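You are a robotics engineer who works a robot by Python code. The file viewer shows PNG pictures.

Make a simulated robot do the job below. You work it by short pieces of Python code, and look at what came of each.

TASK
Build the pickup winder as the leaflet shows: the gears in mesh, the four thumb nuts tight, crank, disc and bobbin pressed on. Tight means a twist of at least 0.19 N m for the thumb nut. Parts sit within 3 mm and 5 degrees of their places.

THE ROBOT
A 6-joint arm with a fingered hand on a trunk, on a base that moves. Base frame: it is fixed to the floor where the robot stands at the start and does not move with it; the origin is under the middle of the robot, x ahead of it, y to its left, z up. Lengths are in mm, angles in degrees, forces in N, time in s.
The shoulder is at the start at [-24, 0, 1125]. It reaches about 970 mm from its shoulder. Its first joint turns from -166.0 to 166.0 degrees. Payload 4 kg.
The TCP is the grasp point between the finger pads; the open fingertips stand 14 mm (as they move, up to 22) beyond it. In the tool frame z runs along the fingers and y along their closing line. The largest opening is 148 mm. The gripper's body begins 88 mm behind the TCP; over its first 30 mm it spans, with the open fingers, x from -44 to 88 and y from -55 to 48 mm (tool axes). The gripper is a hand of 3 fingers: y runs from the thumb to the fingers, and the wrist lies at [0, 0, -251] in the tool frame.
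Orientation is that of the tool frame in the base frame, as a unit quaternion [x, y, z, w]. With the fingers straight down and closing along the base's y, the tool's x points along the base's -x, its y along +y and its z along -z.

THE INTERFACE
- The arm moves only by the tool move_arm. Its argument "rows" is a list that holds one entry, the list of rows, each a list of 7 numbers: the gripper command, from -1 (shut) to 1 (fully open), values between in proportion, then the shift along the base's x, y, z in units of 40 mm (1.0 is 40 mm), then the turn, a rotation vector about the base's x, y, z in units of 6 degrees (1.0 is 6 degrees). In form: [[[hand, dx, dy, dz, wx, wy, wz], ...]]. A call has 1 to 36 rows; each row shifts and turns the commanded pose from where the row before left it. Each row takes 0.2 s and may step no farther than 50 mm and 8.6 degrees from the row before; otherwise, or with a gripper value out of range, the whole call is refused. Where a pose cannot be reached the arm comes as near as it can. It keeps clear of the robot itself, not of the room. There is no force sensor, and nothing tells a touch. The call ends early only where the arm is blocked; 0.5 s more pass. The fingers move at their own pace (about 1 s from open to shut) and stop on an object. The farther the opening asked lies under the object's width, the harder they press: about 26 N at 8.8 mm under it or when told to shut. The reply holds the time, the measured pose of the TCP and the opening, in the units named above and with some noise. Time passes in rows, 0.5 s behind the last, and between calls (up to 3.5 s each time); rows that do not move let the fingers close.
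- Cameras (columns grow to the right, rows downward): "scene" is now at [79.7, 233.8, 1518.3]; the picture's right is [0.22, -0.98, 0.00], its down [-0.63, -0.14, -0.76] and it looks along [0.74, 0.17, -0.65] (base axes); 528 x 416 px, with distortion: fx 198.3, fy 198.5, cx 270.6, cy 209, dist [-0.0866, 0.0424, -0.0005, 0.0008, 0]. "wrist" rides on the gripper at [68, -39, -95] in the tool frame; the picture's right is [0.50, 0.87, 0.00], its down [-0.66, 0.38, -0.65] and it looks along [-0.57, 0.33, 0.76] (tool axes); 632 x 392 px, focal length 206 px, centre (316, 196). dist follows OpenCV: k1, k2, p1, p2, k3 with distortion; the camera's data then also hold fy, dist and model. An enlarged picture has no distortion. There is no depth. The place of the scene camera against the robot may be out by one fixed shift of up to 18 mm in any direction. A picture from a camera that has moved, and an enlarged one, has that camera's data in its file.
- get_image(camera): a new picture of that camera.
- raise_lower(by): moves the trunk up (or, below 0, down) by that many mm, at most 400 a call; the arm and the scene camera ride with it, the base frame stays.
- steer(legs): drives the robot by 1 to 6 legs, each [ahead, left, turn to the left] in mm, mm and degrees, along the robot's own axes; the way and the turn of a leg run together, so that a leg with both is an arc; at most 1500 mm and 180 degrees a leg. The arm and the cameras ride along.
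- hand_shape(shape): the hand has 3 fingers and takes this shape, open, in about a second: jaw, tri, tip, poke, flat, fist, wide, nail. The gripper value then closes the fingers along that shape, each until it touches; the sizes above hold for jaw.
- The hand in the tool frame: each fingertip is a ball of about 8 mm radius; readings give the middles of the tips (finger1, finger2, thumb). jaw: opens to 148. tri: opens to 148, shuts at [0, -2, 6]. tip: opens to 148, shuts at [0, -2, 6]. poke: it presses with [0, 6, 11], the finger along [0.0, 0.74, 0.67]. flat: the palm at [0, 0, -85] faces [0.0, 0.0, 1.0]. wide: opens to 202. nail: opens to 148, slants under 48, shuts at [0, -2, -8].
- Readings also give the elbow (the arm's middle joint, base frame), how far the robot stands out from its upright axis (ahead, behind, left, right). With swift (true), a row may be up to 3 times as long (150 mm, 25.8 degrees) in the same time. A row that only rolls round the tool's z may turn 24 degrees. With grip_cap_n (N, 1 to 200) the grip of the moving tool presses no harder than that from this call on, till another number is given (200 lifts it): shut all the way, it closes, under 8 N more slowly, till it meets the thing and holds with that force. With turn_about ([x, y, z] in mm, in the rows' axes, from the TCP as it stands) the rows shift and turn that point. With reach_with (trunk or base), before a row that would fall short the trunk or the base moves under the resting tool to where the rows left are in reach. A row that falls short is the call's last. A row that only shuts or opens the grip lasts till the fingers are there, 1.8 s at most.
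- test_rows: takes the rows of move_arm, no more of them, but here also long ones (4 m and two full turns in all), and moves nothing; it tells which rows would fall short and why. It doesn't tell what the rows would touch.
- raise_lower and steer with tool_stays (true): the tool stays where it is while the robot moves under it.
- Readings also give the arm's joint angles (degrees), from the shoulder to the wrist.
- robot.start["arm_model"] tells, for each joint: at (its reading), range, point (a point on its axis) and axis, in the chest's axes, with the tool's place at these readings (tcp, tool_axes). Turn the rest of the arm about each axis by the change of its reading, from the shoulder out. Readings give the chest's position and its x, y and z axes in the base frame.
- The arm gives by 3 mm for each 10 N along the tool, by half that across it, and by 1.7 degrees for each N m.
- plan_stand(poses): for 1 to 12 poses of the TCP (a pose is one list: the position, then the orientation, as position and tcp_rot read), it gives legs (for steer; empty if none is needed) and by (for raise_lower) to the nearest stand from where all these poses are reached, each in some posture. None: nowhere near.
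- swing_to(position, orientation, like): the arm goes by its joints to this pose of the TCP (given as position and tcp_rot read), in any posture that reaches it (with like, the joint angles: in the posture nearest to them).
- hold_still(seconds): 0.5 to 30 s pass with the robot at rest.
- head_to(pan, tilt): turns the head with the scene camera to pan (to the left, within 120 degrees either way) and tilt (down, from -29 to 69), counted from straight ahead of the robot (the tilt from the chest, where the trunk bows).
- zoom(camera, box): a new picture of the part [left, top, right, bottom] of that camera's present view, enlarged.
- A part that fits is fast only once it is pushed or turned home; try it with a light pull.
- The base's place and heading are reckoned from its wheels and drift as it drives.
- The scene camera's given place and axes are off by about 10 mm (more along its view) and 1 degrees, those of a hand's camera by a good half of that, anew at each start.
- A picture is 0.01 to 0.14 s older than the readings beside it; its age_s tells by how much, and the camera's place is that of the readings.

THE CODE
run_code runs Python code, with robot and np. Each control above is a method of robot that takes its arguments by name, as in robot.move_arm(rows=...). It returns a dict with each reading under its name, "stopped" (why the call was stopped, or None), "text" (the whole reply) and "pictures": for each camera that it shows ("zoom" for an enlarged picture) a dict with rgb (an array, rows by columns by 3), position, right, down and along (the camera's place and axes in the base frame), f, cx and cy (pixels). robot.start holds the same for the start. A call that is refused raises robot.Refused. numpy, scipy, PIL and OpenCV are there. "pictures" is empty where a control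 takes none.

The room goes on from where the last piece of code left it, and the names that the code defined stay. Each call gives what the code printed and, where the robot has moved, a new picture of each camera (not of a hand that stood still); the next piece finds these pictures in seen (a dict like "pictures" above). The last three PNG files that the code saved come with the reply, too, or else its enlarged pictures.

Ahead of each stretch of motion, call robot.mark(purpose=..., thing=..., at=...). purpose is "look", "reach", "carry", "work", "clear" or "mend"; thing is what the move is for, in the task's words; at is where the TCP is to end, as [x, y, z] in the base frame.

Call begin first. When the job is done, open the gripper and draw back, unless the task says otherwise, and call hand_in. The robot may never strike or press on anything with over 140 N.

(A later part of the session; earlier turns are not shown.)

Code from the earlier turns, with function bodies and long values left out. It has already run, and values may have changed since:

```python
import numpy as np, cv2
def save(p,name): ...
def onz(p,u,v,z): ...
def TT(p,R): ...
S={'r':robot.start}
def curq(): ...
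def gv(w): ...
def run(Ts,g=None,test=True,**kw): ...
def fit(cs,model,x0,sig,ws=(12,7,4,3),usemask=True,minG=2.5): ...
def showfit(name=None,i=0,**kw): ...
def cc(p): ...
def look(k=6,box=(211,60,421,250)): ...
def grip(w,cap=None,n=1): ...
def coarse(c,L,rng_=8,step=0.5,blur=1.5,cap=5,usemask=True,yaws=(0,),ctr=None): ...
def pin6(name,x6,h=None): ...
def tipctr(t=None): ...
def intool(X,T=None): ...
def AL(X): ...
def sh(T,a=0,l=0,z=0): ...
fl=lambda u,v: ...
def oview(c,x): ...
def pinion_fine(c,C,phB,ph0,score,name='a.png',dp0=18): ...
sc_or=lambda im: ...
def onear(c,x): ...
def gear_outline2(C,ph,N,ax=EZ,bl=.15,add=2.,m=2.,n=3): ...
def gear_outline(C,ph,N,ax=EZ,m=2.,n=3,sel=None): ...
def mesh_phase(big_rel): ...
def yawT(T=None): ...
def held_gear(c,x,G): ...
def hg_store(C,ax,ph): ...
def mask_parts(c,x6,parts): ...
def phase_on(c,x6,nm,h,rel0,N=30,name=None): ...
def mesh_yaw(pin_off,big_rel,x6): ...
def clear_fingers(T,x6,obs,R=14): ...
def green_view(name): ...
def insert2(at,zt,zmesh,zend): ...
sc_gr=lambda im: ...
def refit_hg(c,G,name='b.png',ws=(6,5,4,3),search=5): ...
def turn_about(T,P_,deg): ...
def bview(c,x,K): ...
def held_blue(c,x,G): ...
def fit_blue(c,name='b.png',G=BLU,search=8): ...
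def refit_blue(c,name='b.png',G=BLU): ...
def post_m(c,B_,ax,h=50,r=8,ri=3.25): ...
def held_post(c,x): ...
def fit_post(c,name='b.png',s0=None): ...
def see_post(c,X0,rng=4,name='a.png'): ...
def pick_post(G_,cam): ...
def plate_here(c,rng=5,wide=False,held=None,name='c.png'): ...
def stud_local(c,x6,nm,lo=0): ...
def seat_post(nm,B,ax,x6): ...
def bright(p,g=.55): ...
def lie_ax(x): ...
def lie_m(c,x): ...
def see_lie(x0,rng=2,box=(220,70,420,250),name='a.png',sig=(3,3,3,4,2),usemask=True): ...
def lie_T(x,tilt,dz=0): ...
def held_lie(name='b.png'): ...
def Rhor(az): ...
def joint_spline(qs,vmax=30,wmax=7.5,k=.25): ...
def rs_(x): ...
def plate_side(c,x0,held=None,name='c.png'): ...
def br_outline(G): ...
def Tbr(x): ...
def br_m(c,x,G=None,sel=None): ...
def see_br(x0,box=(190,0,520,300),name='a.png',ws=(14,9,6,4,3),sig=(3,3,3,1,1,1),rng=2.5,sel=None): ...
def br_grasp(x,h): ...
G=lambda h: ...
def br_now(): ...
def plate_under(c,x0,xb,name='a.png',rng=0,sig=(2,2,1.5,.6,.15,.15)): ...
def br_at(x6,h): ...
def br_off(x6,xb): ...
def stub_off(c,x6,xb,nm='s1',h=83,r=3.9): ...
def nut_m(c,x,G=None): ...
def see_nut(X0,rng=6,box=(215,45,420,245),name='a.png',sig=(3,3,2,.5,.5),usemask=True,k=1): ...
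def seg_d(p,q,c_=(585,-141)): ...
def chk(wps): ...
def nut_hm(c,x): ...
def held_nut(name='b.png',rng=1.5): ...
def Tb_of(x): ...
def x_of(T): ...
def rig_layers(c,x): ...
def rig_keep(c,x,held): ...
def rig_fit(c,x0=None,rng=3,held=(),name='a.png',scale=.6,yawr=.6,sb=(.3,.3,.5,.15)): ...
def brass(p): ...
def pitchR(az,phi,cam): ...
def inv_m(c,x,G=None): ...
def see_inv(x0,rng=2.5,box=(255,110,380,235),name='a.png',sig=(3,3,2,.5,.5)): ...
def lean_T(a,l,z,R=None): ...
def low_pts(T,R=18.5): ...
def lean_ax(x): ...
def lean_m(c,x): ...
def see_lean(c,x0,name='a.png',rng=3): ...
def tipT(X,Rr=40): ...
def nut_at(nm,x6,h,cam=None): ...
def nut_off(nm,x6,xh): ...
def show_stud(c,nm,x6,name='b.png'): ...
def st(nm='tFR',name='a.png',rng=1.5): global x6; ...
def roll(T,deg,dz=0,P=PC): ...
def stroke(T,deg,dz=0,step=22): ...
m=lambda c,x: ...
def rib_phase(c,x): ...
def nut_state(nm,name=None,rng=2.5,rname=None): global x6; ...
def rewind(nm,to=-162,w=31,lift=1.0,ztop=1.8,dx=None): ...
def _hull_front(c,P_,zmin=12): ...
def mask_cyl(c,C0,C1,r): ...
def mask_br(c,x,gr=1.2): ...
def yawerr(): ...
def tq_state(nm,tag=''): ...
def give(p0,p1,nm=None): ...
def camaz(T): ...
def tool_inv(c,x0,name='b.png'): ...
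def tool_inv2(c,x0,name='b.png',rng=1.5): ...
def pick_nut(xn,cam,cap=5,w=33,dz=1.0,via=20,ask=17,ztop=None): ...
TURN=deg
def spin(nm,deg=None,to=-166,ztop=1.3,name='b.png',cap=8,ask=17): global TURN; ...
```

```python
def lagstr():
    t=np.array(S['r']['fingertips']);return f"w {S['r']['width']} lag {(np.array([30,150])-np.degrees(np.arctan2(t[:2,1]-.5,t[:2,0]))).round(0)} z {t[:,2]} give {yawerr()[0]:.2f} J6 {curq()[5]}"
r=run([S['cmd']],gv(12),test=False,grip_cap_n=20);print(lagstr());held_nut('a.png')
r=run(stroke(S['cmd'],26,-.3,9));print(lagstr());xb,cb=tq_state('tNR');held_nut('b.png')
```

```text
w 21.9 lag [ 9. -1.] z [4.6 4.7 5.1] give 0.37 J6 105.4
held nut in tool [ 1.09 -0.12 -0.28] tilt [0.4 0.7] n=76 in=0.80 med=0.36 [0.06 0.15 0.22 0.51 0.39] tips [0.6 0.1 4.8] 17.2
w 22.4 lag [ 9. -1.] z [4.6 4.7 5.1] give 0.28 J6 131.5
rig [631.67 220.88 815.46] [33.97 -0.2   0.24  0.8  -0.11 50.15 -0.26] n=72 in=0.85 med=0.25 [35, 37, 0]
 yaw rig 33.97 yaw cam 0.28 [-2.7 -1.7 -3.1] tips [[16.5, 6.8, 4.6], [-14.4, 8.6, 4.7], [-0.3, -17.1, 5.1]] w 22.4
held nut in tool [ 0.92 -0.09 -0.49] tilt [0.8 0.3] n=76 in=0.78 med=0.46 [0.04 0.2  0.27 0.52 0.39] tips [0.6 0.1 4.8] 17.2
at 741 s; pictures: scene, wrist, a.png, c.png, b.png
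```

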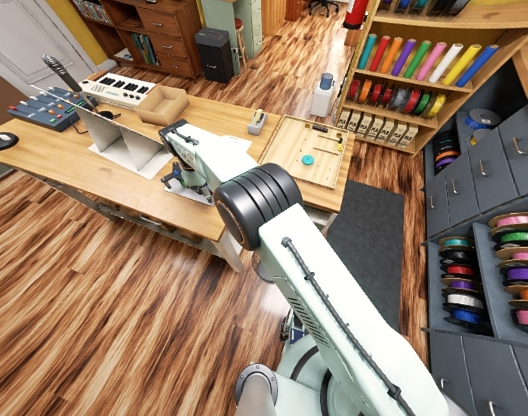

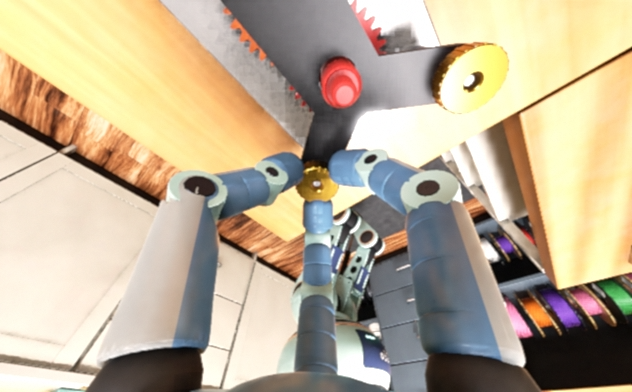

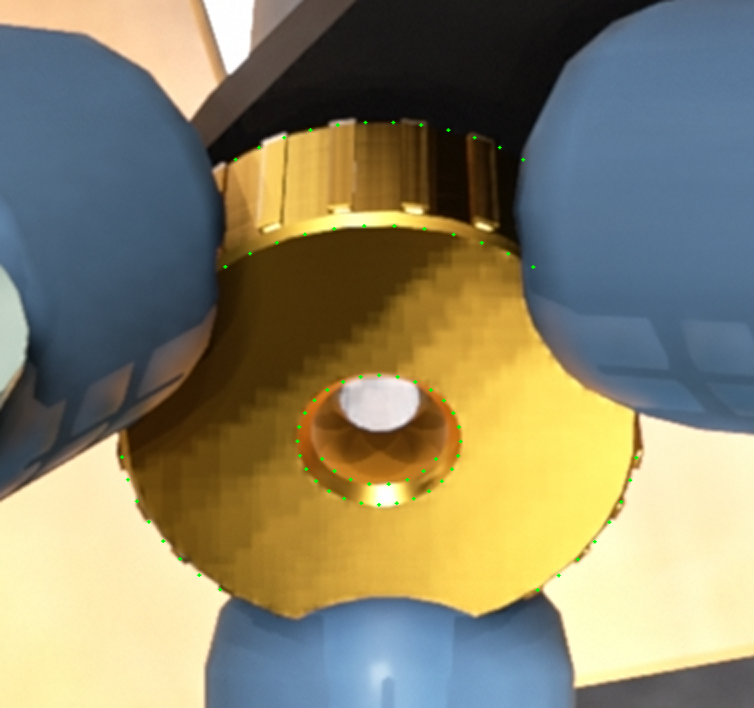

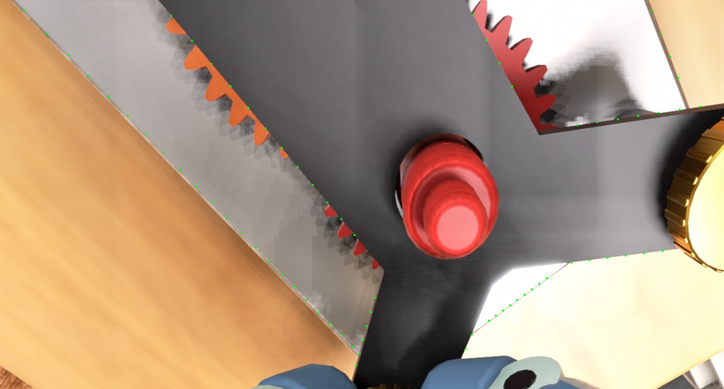

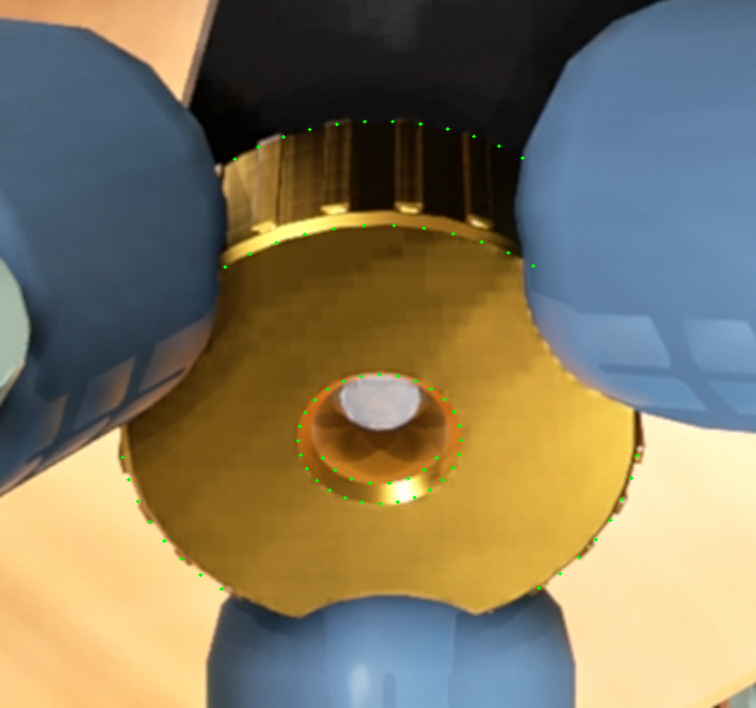

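```python
r=run(stroke(S['cmd'],35,-.1,12));print(lagstr());xb,cb=tq_state('tNR');held_nut('b.png')
```

```text
w 21.8 lag [16.  7.] z [4.2 5.3 5.1] give 0.23 J6 166.4
rig [628.43 221.49 814.32] [33.9  -0.2   0.48  0.74 -0.65 50.07  0.02] n=99 in=0.91 med=0.19 [50, 49, 0]
 yaw rig 33.9 yaw cam 0.23 [-0.7 -0.2 -2.4] tips [[15.0, 4.3, 4.2], [-14.7, 11.6, 5.3], [-0.3, -17.1, 5.1]] w 21.8
held nut in tool [-1.07  0.13 -0.28] tilt [0.  0.3] n=76 in=0.80 med=0.60 [0.21 0.21 0.36 0.6  0.54] tips [-1.8  0.1  4.9] 17.3
at 742 s; pictures: scene, wrist, c.png, b.png
```

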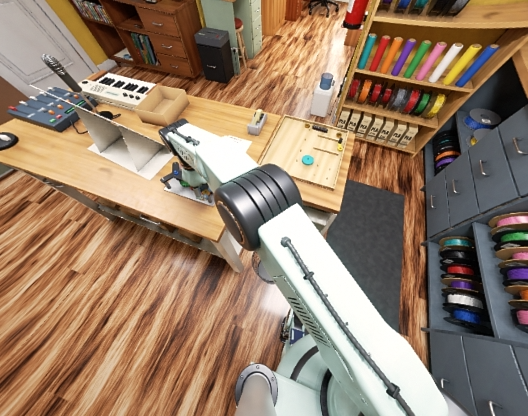

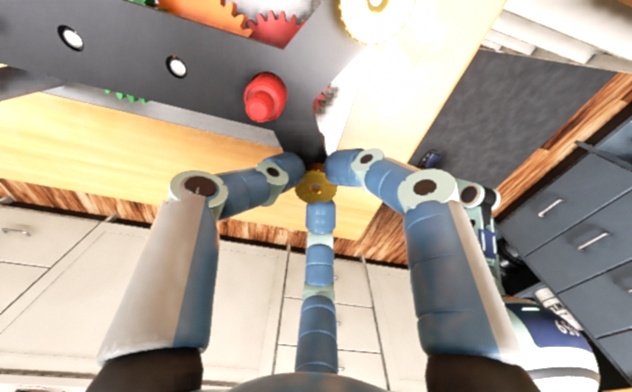

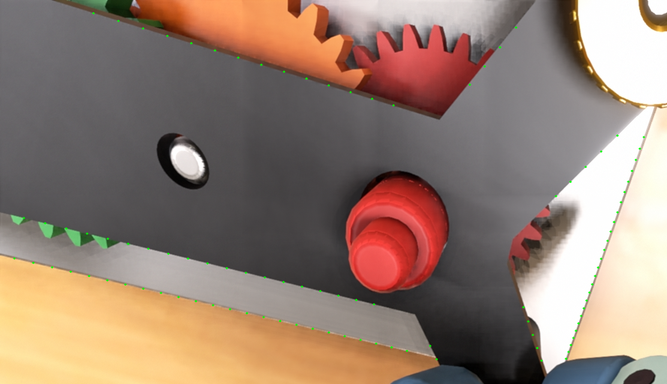

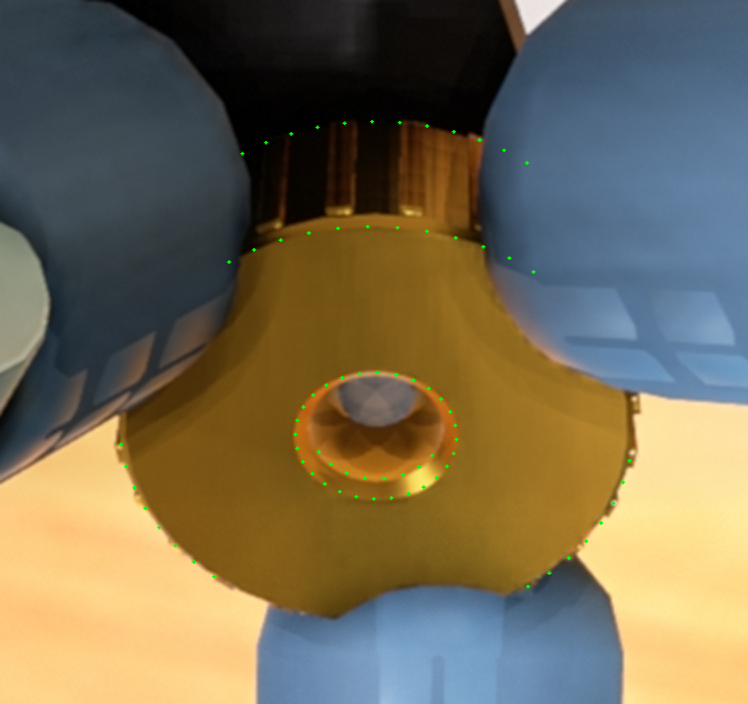

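```python
p0=cc(look(2,(0,0,632,392)))
r=grip(31); p1=cc(look(2,(0,0,632,392))); g=give(p0,p1); xb,cb=tq_state('tNR','free')
xn,c2=see_nut(pin6('tNR',xb,69.2),2,box=(255,110,380,235),name='b.png'); nut_off('tNR',xb,xn)
```

```text
w 29.7 [[19.4, 6.7, 5.1], [-18.5, 14.4, 5.7], [-0.2, -21.3, 5.8]] t 743.0
give [ 0.87  0.62 -0.52] [0.002 0.048 0.187] n 241 med 0.32 -> torque 0.11 N m
rig [630.34 221.76 815.8 ] [34.11  0.04  0.57  0.47 -0.53 50.47 -0.06] n=99 in=0.88 med=0.18 [51, 48, 0]
free yaw rig 34.11 yaw cam -0.0 [-1.5 -1.7 -3.8] tips [[19.4, 6.7, 5.1], [-18.5, 14.4, 5.7], [-0.2, -21.3, 5.8]] w 29.7
nut top [590.84 124.04 885.32] [-0.1 -0. ] n=80 in=0.75 med=0.53 in tool [ 0.67 -0.26 -0.89]
nut vs stud [ 1.07 -0.07] bottom at 56.37
at 743 s; pictures: scene, wrist, c.png, b.png
```

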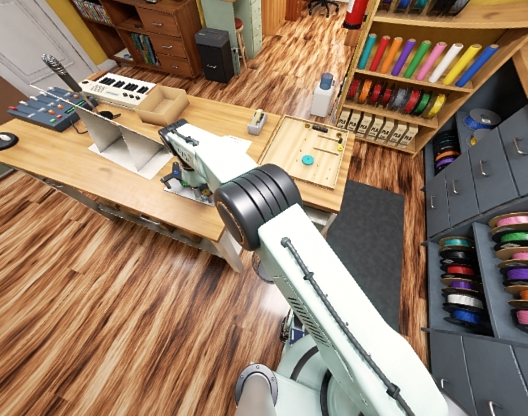

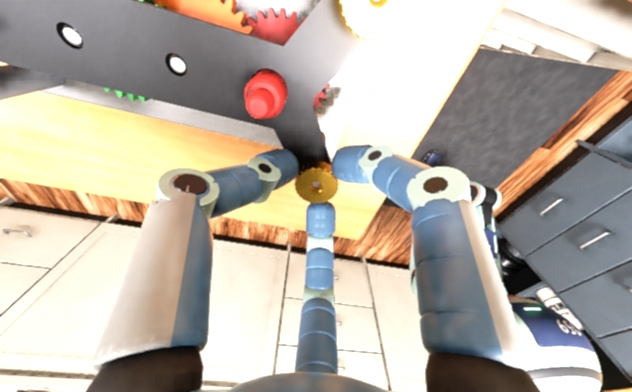

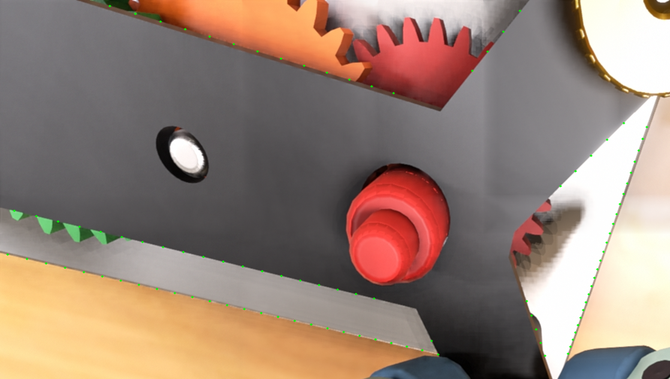

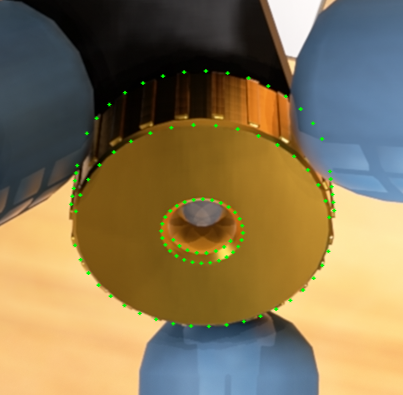

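```python
def regrip_final(nm,xn,j6,ztop=0.0,cap=20,ask=12):
    T=S['cmd'].copy();deg=j6-curq()[5];R=roll(T,deg)[:3,:3];Tg=TT(xn[:3]-R@np.array([.3,.3,ztop]),R);up=max(Tg[2,3]-T[2,3],0)+1.5
    St=stroke(T,deg,0,23);Ts=[sh(T,0,0,up)]
    for i,t in enumerate(St):
        t=t.copy();t[:2,3]+=(Tg[:2,3]-St[-1][:2,3])*(i+1)/len(St);t[2,3]+=up;Ts.append(t)
    r=run(Ts+[Tg],gv(31));print('open',r['fingertips']);r=run([Tg],gv(ask),test=False,grip_cap_n=cap);S['nutT'][:3]=[.3,.3,ztop];print(lagstr())
regrip_final('tNR',xn,124);held_nut('a.png')
r=run(stroke(S['cmd'],28,-.2,9));print(lagstr());xb,cb=tq_state('tNR');held_nut('b.png')
```

```text
open [[19.3, 11.1, 6.1], [-20.5, 11.6, 7.0], [-0.6, -23.0, 4.7]]
w 20.3 lag [4. 1.] z [5.1 4.6 5.7] give -0.12 J6 124.1
held nut in tool [-1.08  0.2  -0.41] tilt [0.8 0.3] n=76 in=0.79 med=0.28 [0.03 0.2  0.26 0.49 0.37] tips [-1.9  0.2  5.1] 17.5
w 20.4 lag [20.  8.] z [4.4 4.9 5.1] give 0.32 J6 151.5
rig [630.59 220.48 815.58] [33.63 -0.23  0.49  0.66 -0.63 50.26  0.08] n=86 in=0.97 med=0.13 [44, 42, 0]
 yaw rig 33.63 yaw cam 0.32 [-2.2 -0.7 -2.9] tips [[15.5, 3.1, 4.4], [-14.7, 11.8, 4.9], [0.9, -15.7, 5.1]] w 20.4
held nut in tool [-0.07  0.88 -0.71] tilt [ 0.3 -0.2] n=73 in=0.75 med=0.54 [0.17 0.32 0.44 0.61 0.59] tips [-1.4  1.2  4.8] 17.0
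at 747 s; pictures: scene, wrist, a.png, c.png, b.png
```

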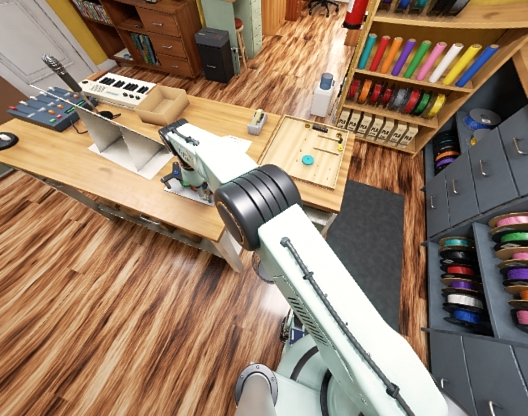

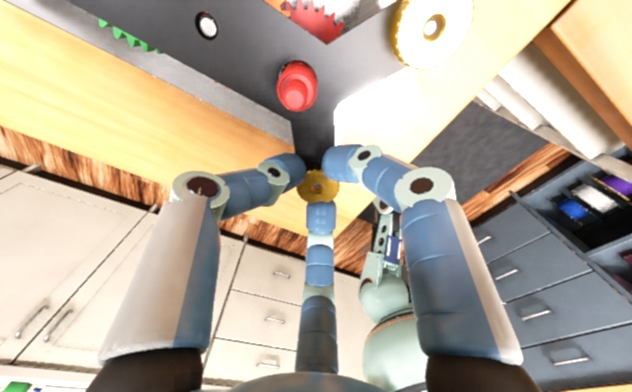

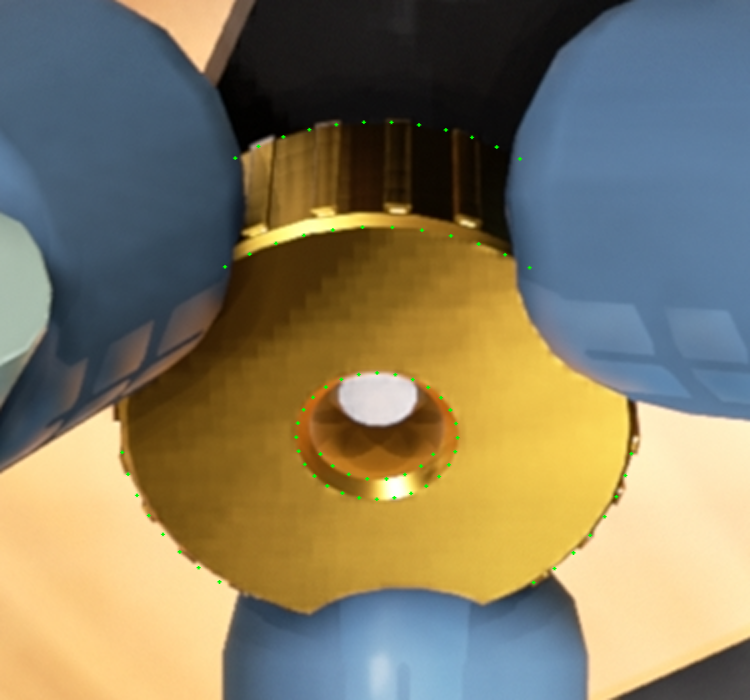

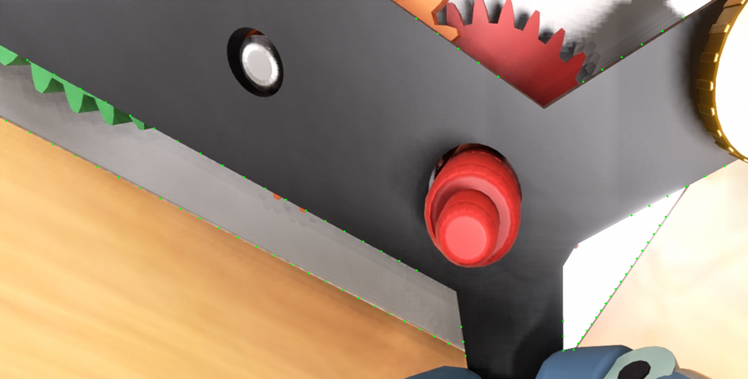

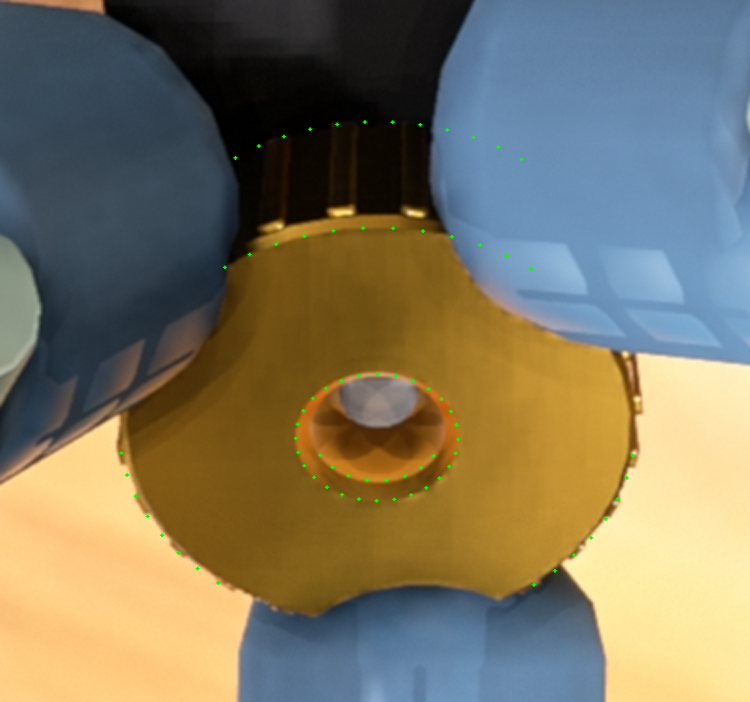

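```python
p0=cc(look(2,(0,0,632,392)))
r=grip(32); p1=cc(look(2,(0,0,632,392))); g=give(p0,p1); xb,cb=tq_state('tNR','free')
xn,c2=see_nut(pin6('tNR',xb,69.2),2,box=(255,110,380,235),name='b.png'); nut_off('tNR',xb,xn)
```

```text
w 31.7 [[21.4, 10.6, 6.6], [-19.8, 11.6, 5.3], [-0.5, -24.2, 6.5]] t 748.4
give [-0.14  0.5  -0.13] [-0.023  0.016  0.253] n 319 med 0.28 -> torque 0.149 N m
rig [630.11 221.27 814.68] [33.91 -0.2   0.54  0.66 -0.69 50.21  0.06] n=90 in=0.94 med=0.12 [45, 45, 0]
free yaw rig 33.91 yaw cam 0.14 [-1.4 -0.3 -2.3] tips [[21.4, 10.6, 6.6], [-19.8, 11.6, 5.3], [-0.5, -24.2, 6.5]] w 31.7
nut top [590.49 123.99 884.49] [-0.3  0.3] n=93 in=0.74 med=0.67 in tool [-0.21  0.5   0.63]
nut vs stud [ 1.33 -0.06] bottom at 56.28
at 748 s; pictures: scene, wrist, c.png, b.png
```

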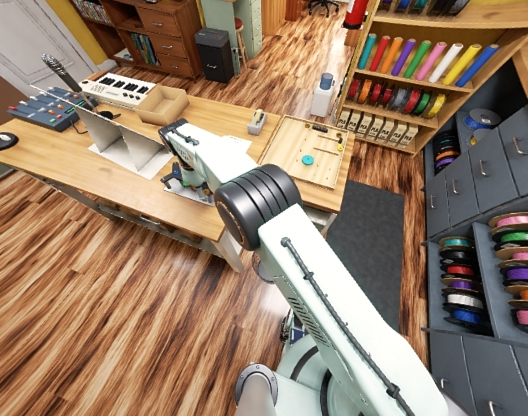

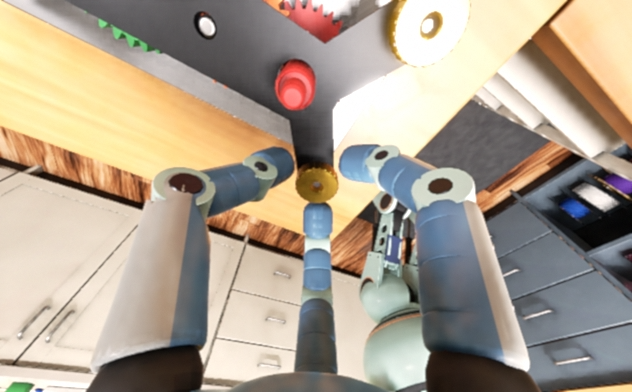

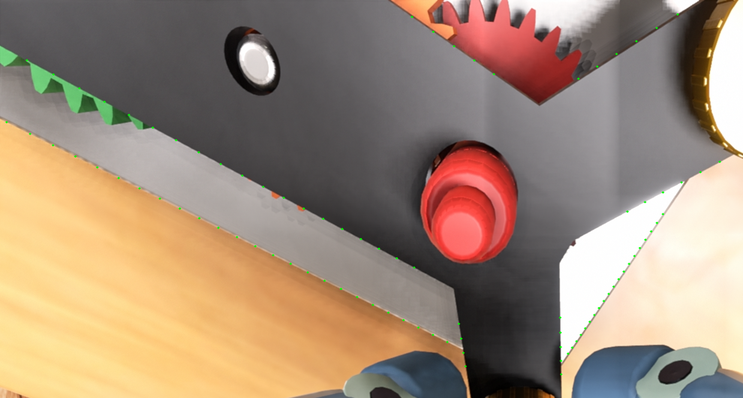

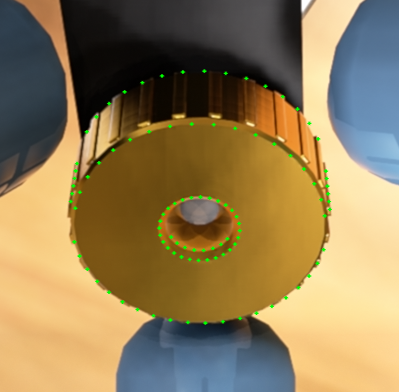

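```python
regrip_final('tNR',xn,130,ztop=-.3,cap=22,ask=0);held_nut('a.png')
r=run(stroke(S['cmd'],25,-.3,8));print(lagstr());xb,cb=tq_state('tNR');held_nut('b.png')
```

```text
open [[20.0, 12.7, 5.9], [-19.8, 11.6, 5.3], [-0.5, -24.2, 6.5]]
w 21.7 lag [-2. -2.] z [5.1 6.1 6.2] give -0.01 J6 130.3
held nut in tool [ 0.14  0.17 -0.83] tilt [0.8 0.3] n=76 in=0.80 med=0.50 [0.04 0.2  0.27 0.64 0.4 ] tips [-0.1 -0.1  5.8] 17.8
w 21.6 lag [15. 14.] z [5.6 5.1 5.9] give 0.23 J6 155.0
rig [630.85 220.84 815.22] [33.71 -0.04  0.6   0.64 -0.64 50.35  0.06] n=87 in=0.98 med=0.18 [45, 42, 0]
 yaw rig 33.71 yaw cam 0.23 [-2.5 -0.7 -2.2] tips [[17.0, 5.0, 5.6], [-13.5, 13.4, 5.1], [0.3, -17.0, 5.9]] w 21.6
held nut in tool [ 0.86  0.71 -1.46] tilt [ 0.9 -0.3] n=76 in=0.72 med=0.57 [0.14 0.24 0.35 0.57 0.56] tips [-0.5  1.   5.5] 18.0
at 752 s; pictures: scene, wrist, a.png, c.png, b.png
```

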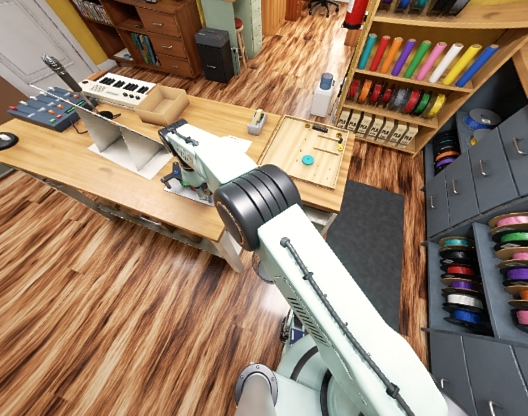

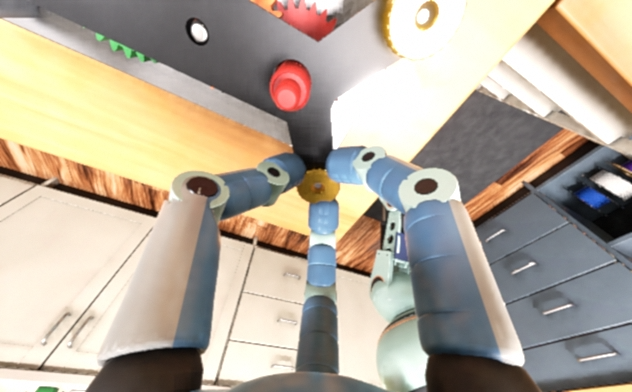

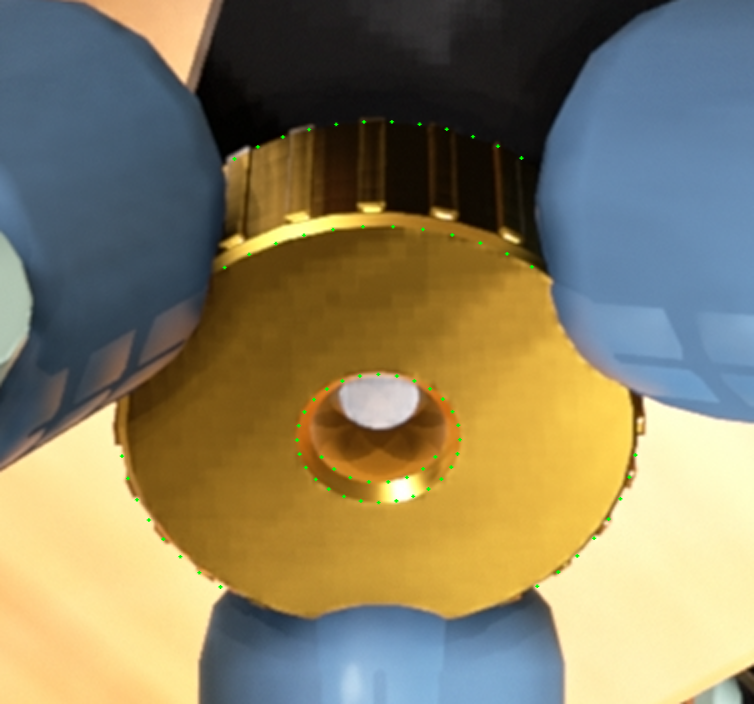

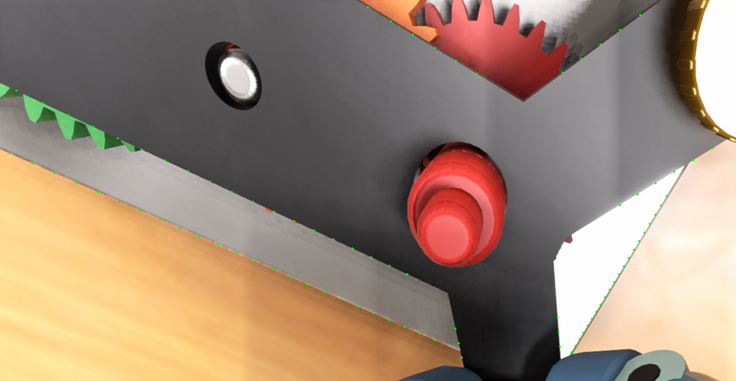

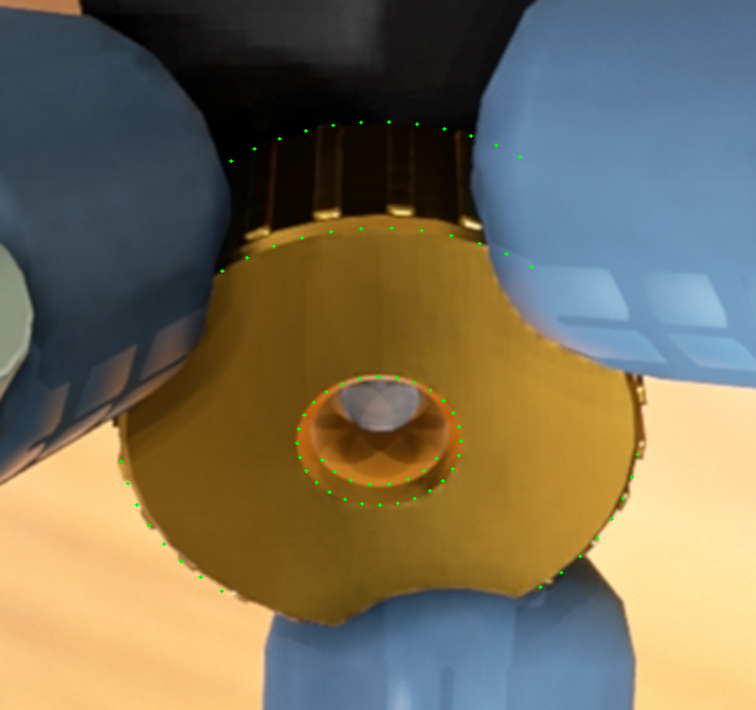

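```python
p0=cc(look(2,(0,0,632,392)))
r=grip(34); p1=cc(look(2,(0,0,632,392))); g=give(p0,p1)
xn,c2=see_nut(pin6('tNR',xb,69.2),2,box=(255,110,380,235),name='a.png'); print(AL(xn[:3]))
def regrip_final(nm,xn,j6,ztop=0.0,cap=26,off=(4.,.3),w=36):
    T=S['cmd'].copy();deg=j6-curq()[5];R=roll(T,deg)[:3,:3];Tg=TT(xn[:3]-R@np.array([off[0],off[1],ztop]),R);up=max(Tg[2,3]-T[2,3],0)+1.5
    St=stroke(T,deg,0,23);Ts=[sh(T,0,0,up)]
    for i,t in enumerate(St):
        t=t.copy();t[2,3]+=up;Ts.append(t)
    r=run(Ts+[Tg],gv(w));print('open',r['fingertips']);x,c=see_nut(np.r_[xn[:3],0,0],2.5,box=(255,110,380,235),name=None);return x
x=regrip_final('tNR',xn,17,ztop=-.3)
```

```text
w 34.9 [[20.6, 12.2, 6.0], [-22.0, 13.0, 5.0], [0.0, -24.7, 5.7]] t 753.1
give [-0.52  0.11  0.01] [0.073 0.016 0.228] n 358 med 0.26 -> torque 0.134 N m
nut top [590.3  124.34 883.95] [0.  0.1] n=95 in=0.76 med=0.60 in tool [-0.06  0.08 -0.06]
[590.302 124.34  883.952]
open [[22.5, 13.7, 6.4], [-22.0, 13.6, 6.2], [-0.3, -25.9, 6.1]]
nut top [588.06 124.33 884.94] [ 0.2 -0.1] n=98 in=0.72 med=0.52 in tool [ 5.58 -1.29 -1.29]
at 755 s; pictures: scene, wrist, a.png
```

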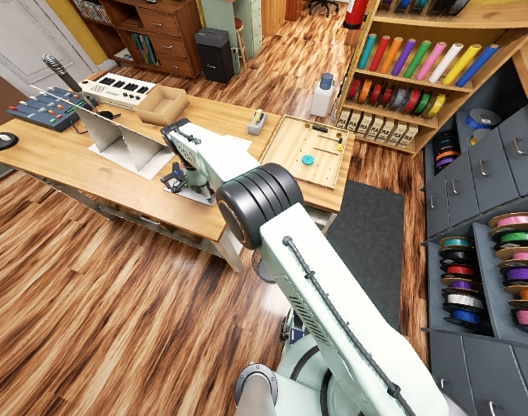

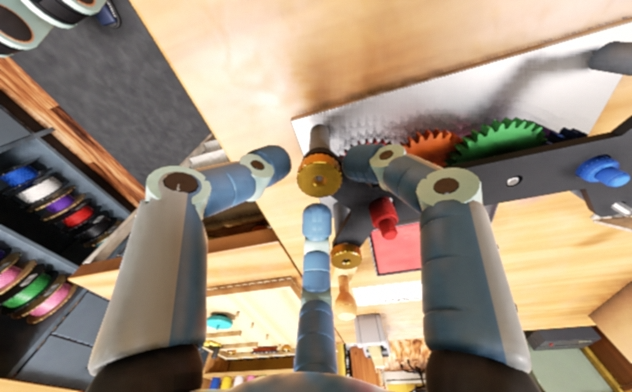

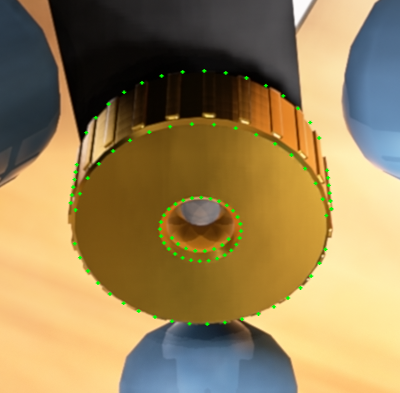

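```python
def twist(deg,P,dz=0,step=8):
    n=int(np.ceil(abs(deg)/step+1));w=np.ones(n);w[0]=w[-1]=.5;s=np.cumsum(w)/w.sum();T=S['cmd'].copy();return run([roll(T,deg*t,dz*t,np.array([P[0],P[1],0.])) for t in s])
def nutpic(x0,name):
    c=cc(look(6,(262,125,378,225)));best=None
    for dz in (-1,0,1):
        xx=np.r_[(S['cmd']@np.r_[x0[0],x0[1],x0[2]+dz,1])[:3],0,0];s,d,_=coarse(c,nut_hm(c,xx),2.5,.2,blur=1.2,usemask=False);s-=.05*np.linalg.norm(d)
        if best is None or s>best[0]:best=(s,xx+np.r_[d,0,0])
    x=fit(c,nut_hm,best[1],(.7,.7,1.,.5,.5),ws=(6,4,3),minG=.8,usemask=False);print('nut in tool',intool(x[:3]).round(2),S['q'])
    if name:showfit(name,k=2,pad=60)
    return intool(x[:3])
T=S['cmd'].copy();T[:3,3]+=T[:3,:3]@np.array([1.2,-1.3,-.7]);r=run([T])
r=grip(None,200);print(lagstr());n0=nutpic([4.4,0,-.6],'a.png');xa,ca=tq_state('tNR')
r=twist(24,[4.2,.4],-.2);print(lagstr());xb,cb=tq_state('tNR');n1=nutpic(n0,'b.png')
```

```text
w 22.4 [[20.0, 11.3, 4.8], [-13.3, 7.1, 5.4], [0.3, -17.2, 5.2]] t 757.2
w 22.4 lag [ 2. -4.] z [4.8 5.4 5.2] give -0.12 J6 16.6
nut in tool [ 5.05  0.73 -1.52] n=76 in=0.68 med=0.48
rig [629.99 221.82 815.8 ] [33.76 -0.09 -0.29  0.62  0.56 51.08  0.01] n=74 in=0.65 med=0.58 [42, 41, 0]
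 yaw rig 33.76 yaw cam -0.12 [ 0.1 -2.3 -3.3] tips [[20.0, 11.3, 4.8], [-13.3, 7.1, 5.4], [0.3, -17.2, 5.2]] w 22.4
w 21.8 lag [16. 21.] z [5.1 3.6 5.2] give 0.43 J6 40.2
rig [629.44 222.78 816.79] [33.61 -0.32 -0.09  0.92  0.22 51.13  0.03] n=74 in=0.86 med=0.23 [37, 37, 0]
 yaw rig 33.61 yaw cam 0.43 [ 0.1 -1.8 -4.2] tips [[21.3, 5.9, 5.1], [-9.1, 11.8, 3.6], [-0.2, -14.5, 5.2]] w 21.8
nut in tool [ 5.96  0.69 -1.68] n=76 in=0.78 med=0.60
at 758 s; pictures: scene, wrist, a.png, c.png, b.png
```

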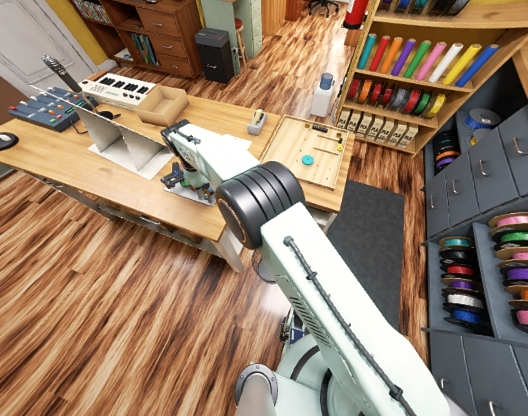

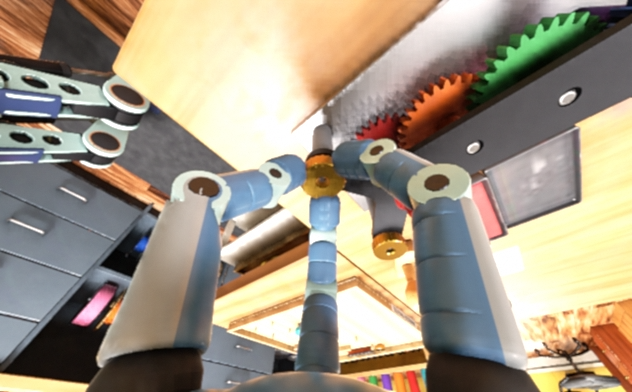

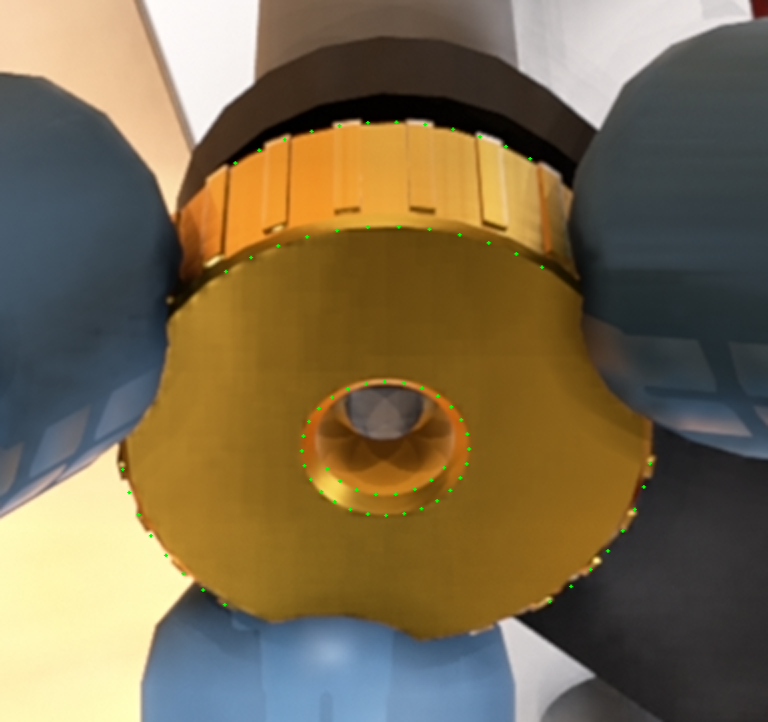

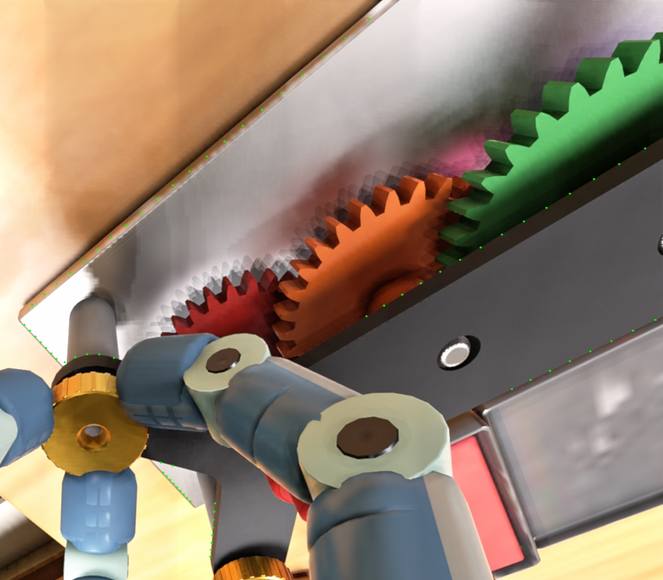

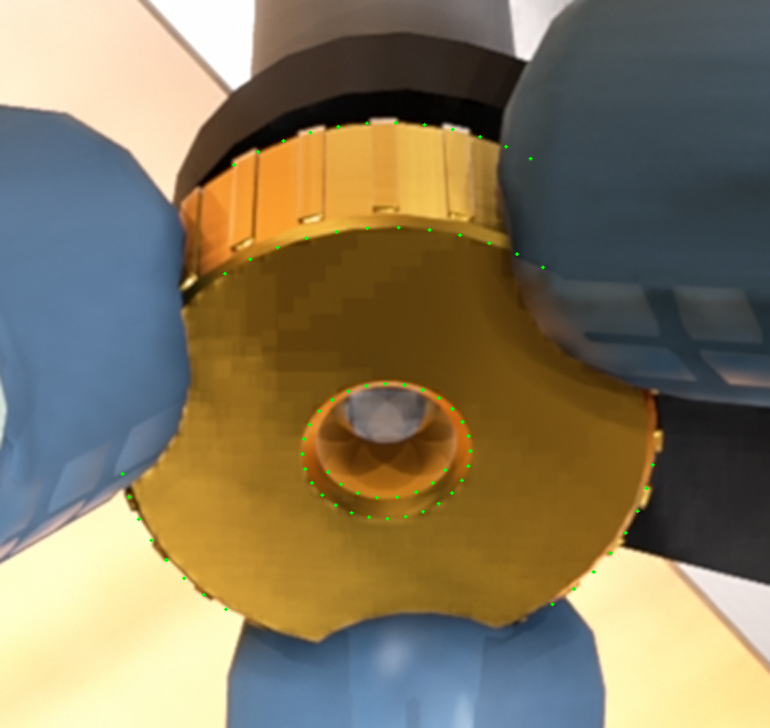

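```python
r=twist(6,[4.8,.4],0,6);print(lagstr());n1=nutpic(n1,'b.png')
p0=cc(look(2,(0,0,632,392)))
r=grip(38); p1=cc(look(2,(0,0,632,392))); g=give(p0,p1); print(lagstr())
xn,c2=see_nut(np.r_[(S['cmd']@np.r_[n1,1])[:3],0,0],2.5,box=(255,110,380,235),name='a.png',k=2)
```

```text
w 15.7 lag [-54. 261.] z [-1.4 -3.2 -4.3] give 0.33 J6 46.6
nut in tool [ 9.38  1.46 -1.21] n=49 in=0.78 med=0.72
w 40.3 [[23.8, 13.3, 4.8], [-26.9, 17.8, 6.9], [-0.6, -27.0, 6.4]] t 761.3
give [-5.03  1.24  1.1 ] [0.194 0.327 0.256] n 348 med 0.3 -> torque 0.151 N m
w 40.3 lag [2. 3.] z [4.8 6.9 6.4] give -0.13 J6 47.0
nut top [589.13 128.25 887.02] [-0.2  0.2] n=46 in=0.70 med=0.64 in tool [ 7.67  2.09 -2.87]
at 761 s; pictures: scene, wrist, b.png, a.png
```

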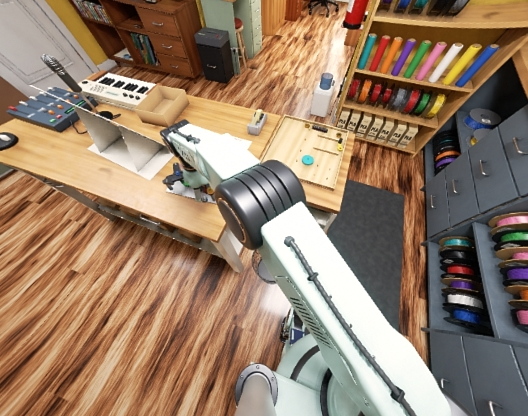

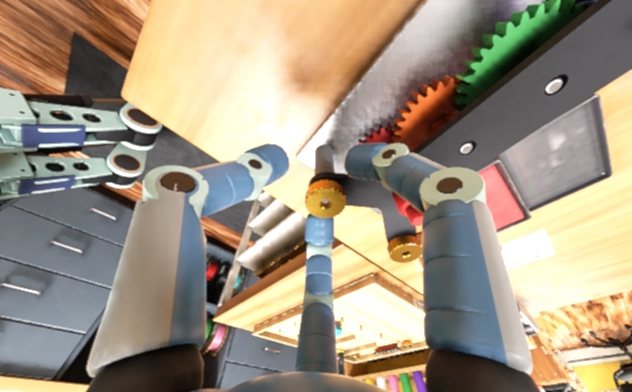

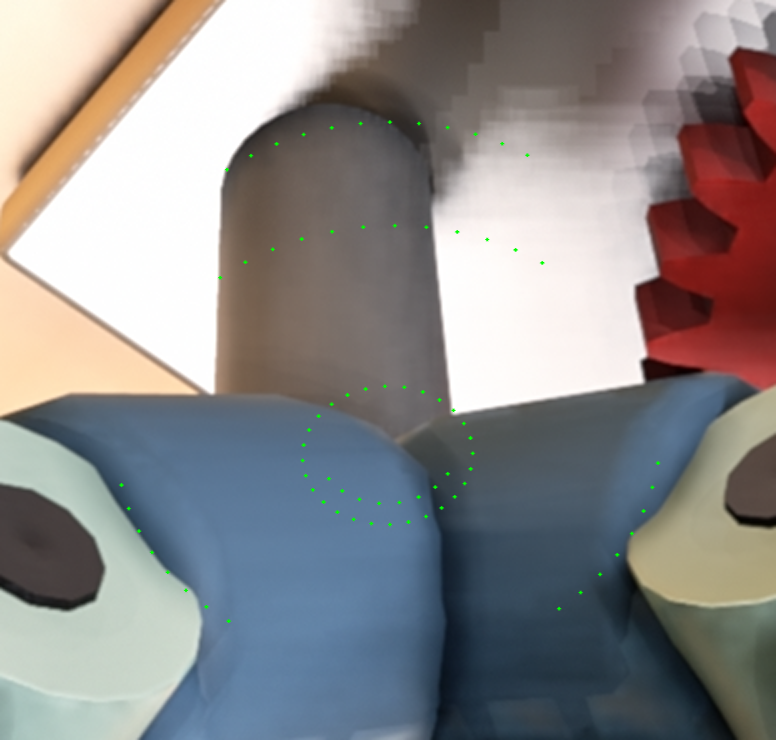

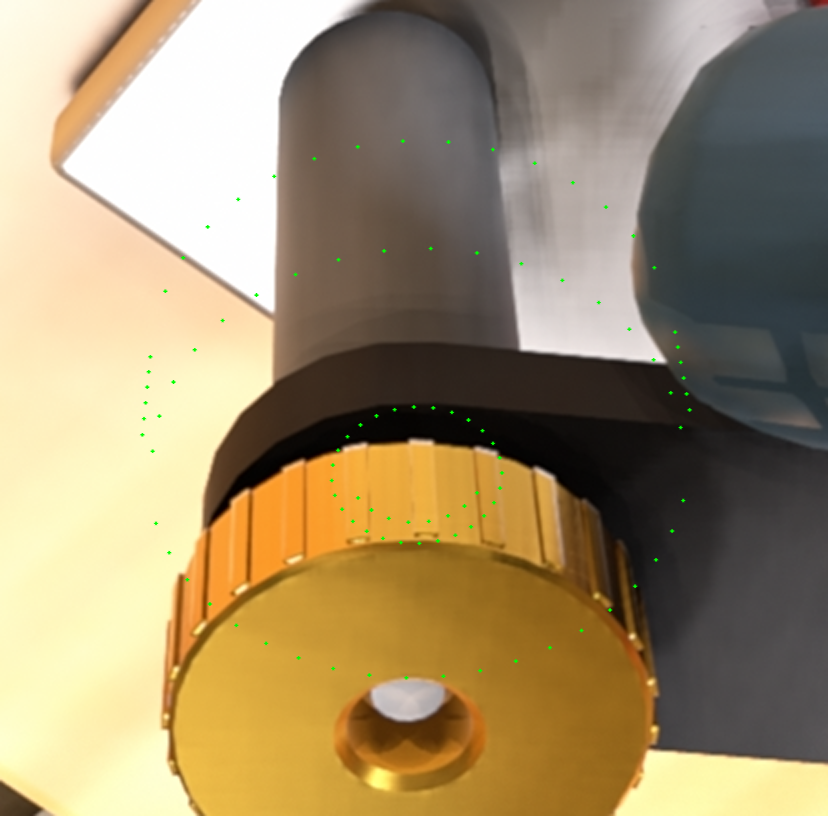

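```python
c=cc(look(4,(150,0,632,300)));save(c,'a.png')
X0=onz(cc(look(1,(0,0,632,392))),325.5,203.5,884.5);print(AL(X0),intool(X0))
xn,c2=see_nut(np.r_[X0,0,0],4,box=(275,150,380,250),name='b.png')
X1=onz(cc(look(1,(0,0,632,392))),404,252.5,884.5);print(AL(X1))
```

```text
[601.999 115.543 884.5  ] [-7.938 11.219 -0.348]
nut top [602.54 115.09 884.77] [0.  0.4] n=74 in=0.72 med=0.64 in tool [-8.52 11.62 -0.62]
[683.726 123.358 884.5  ]
at 761 s; pictures: a.png, b.png
```

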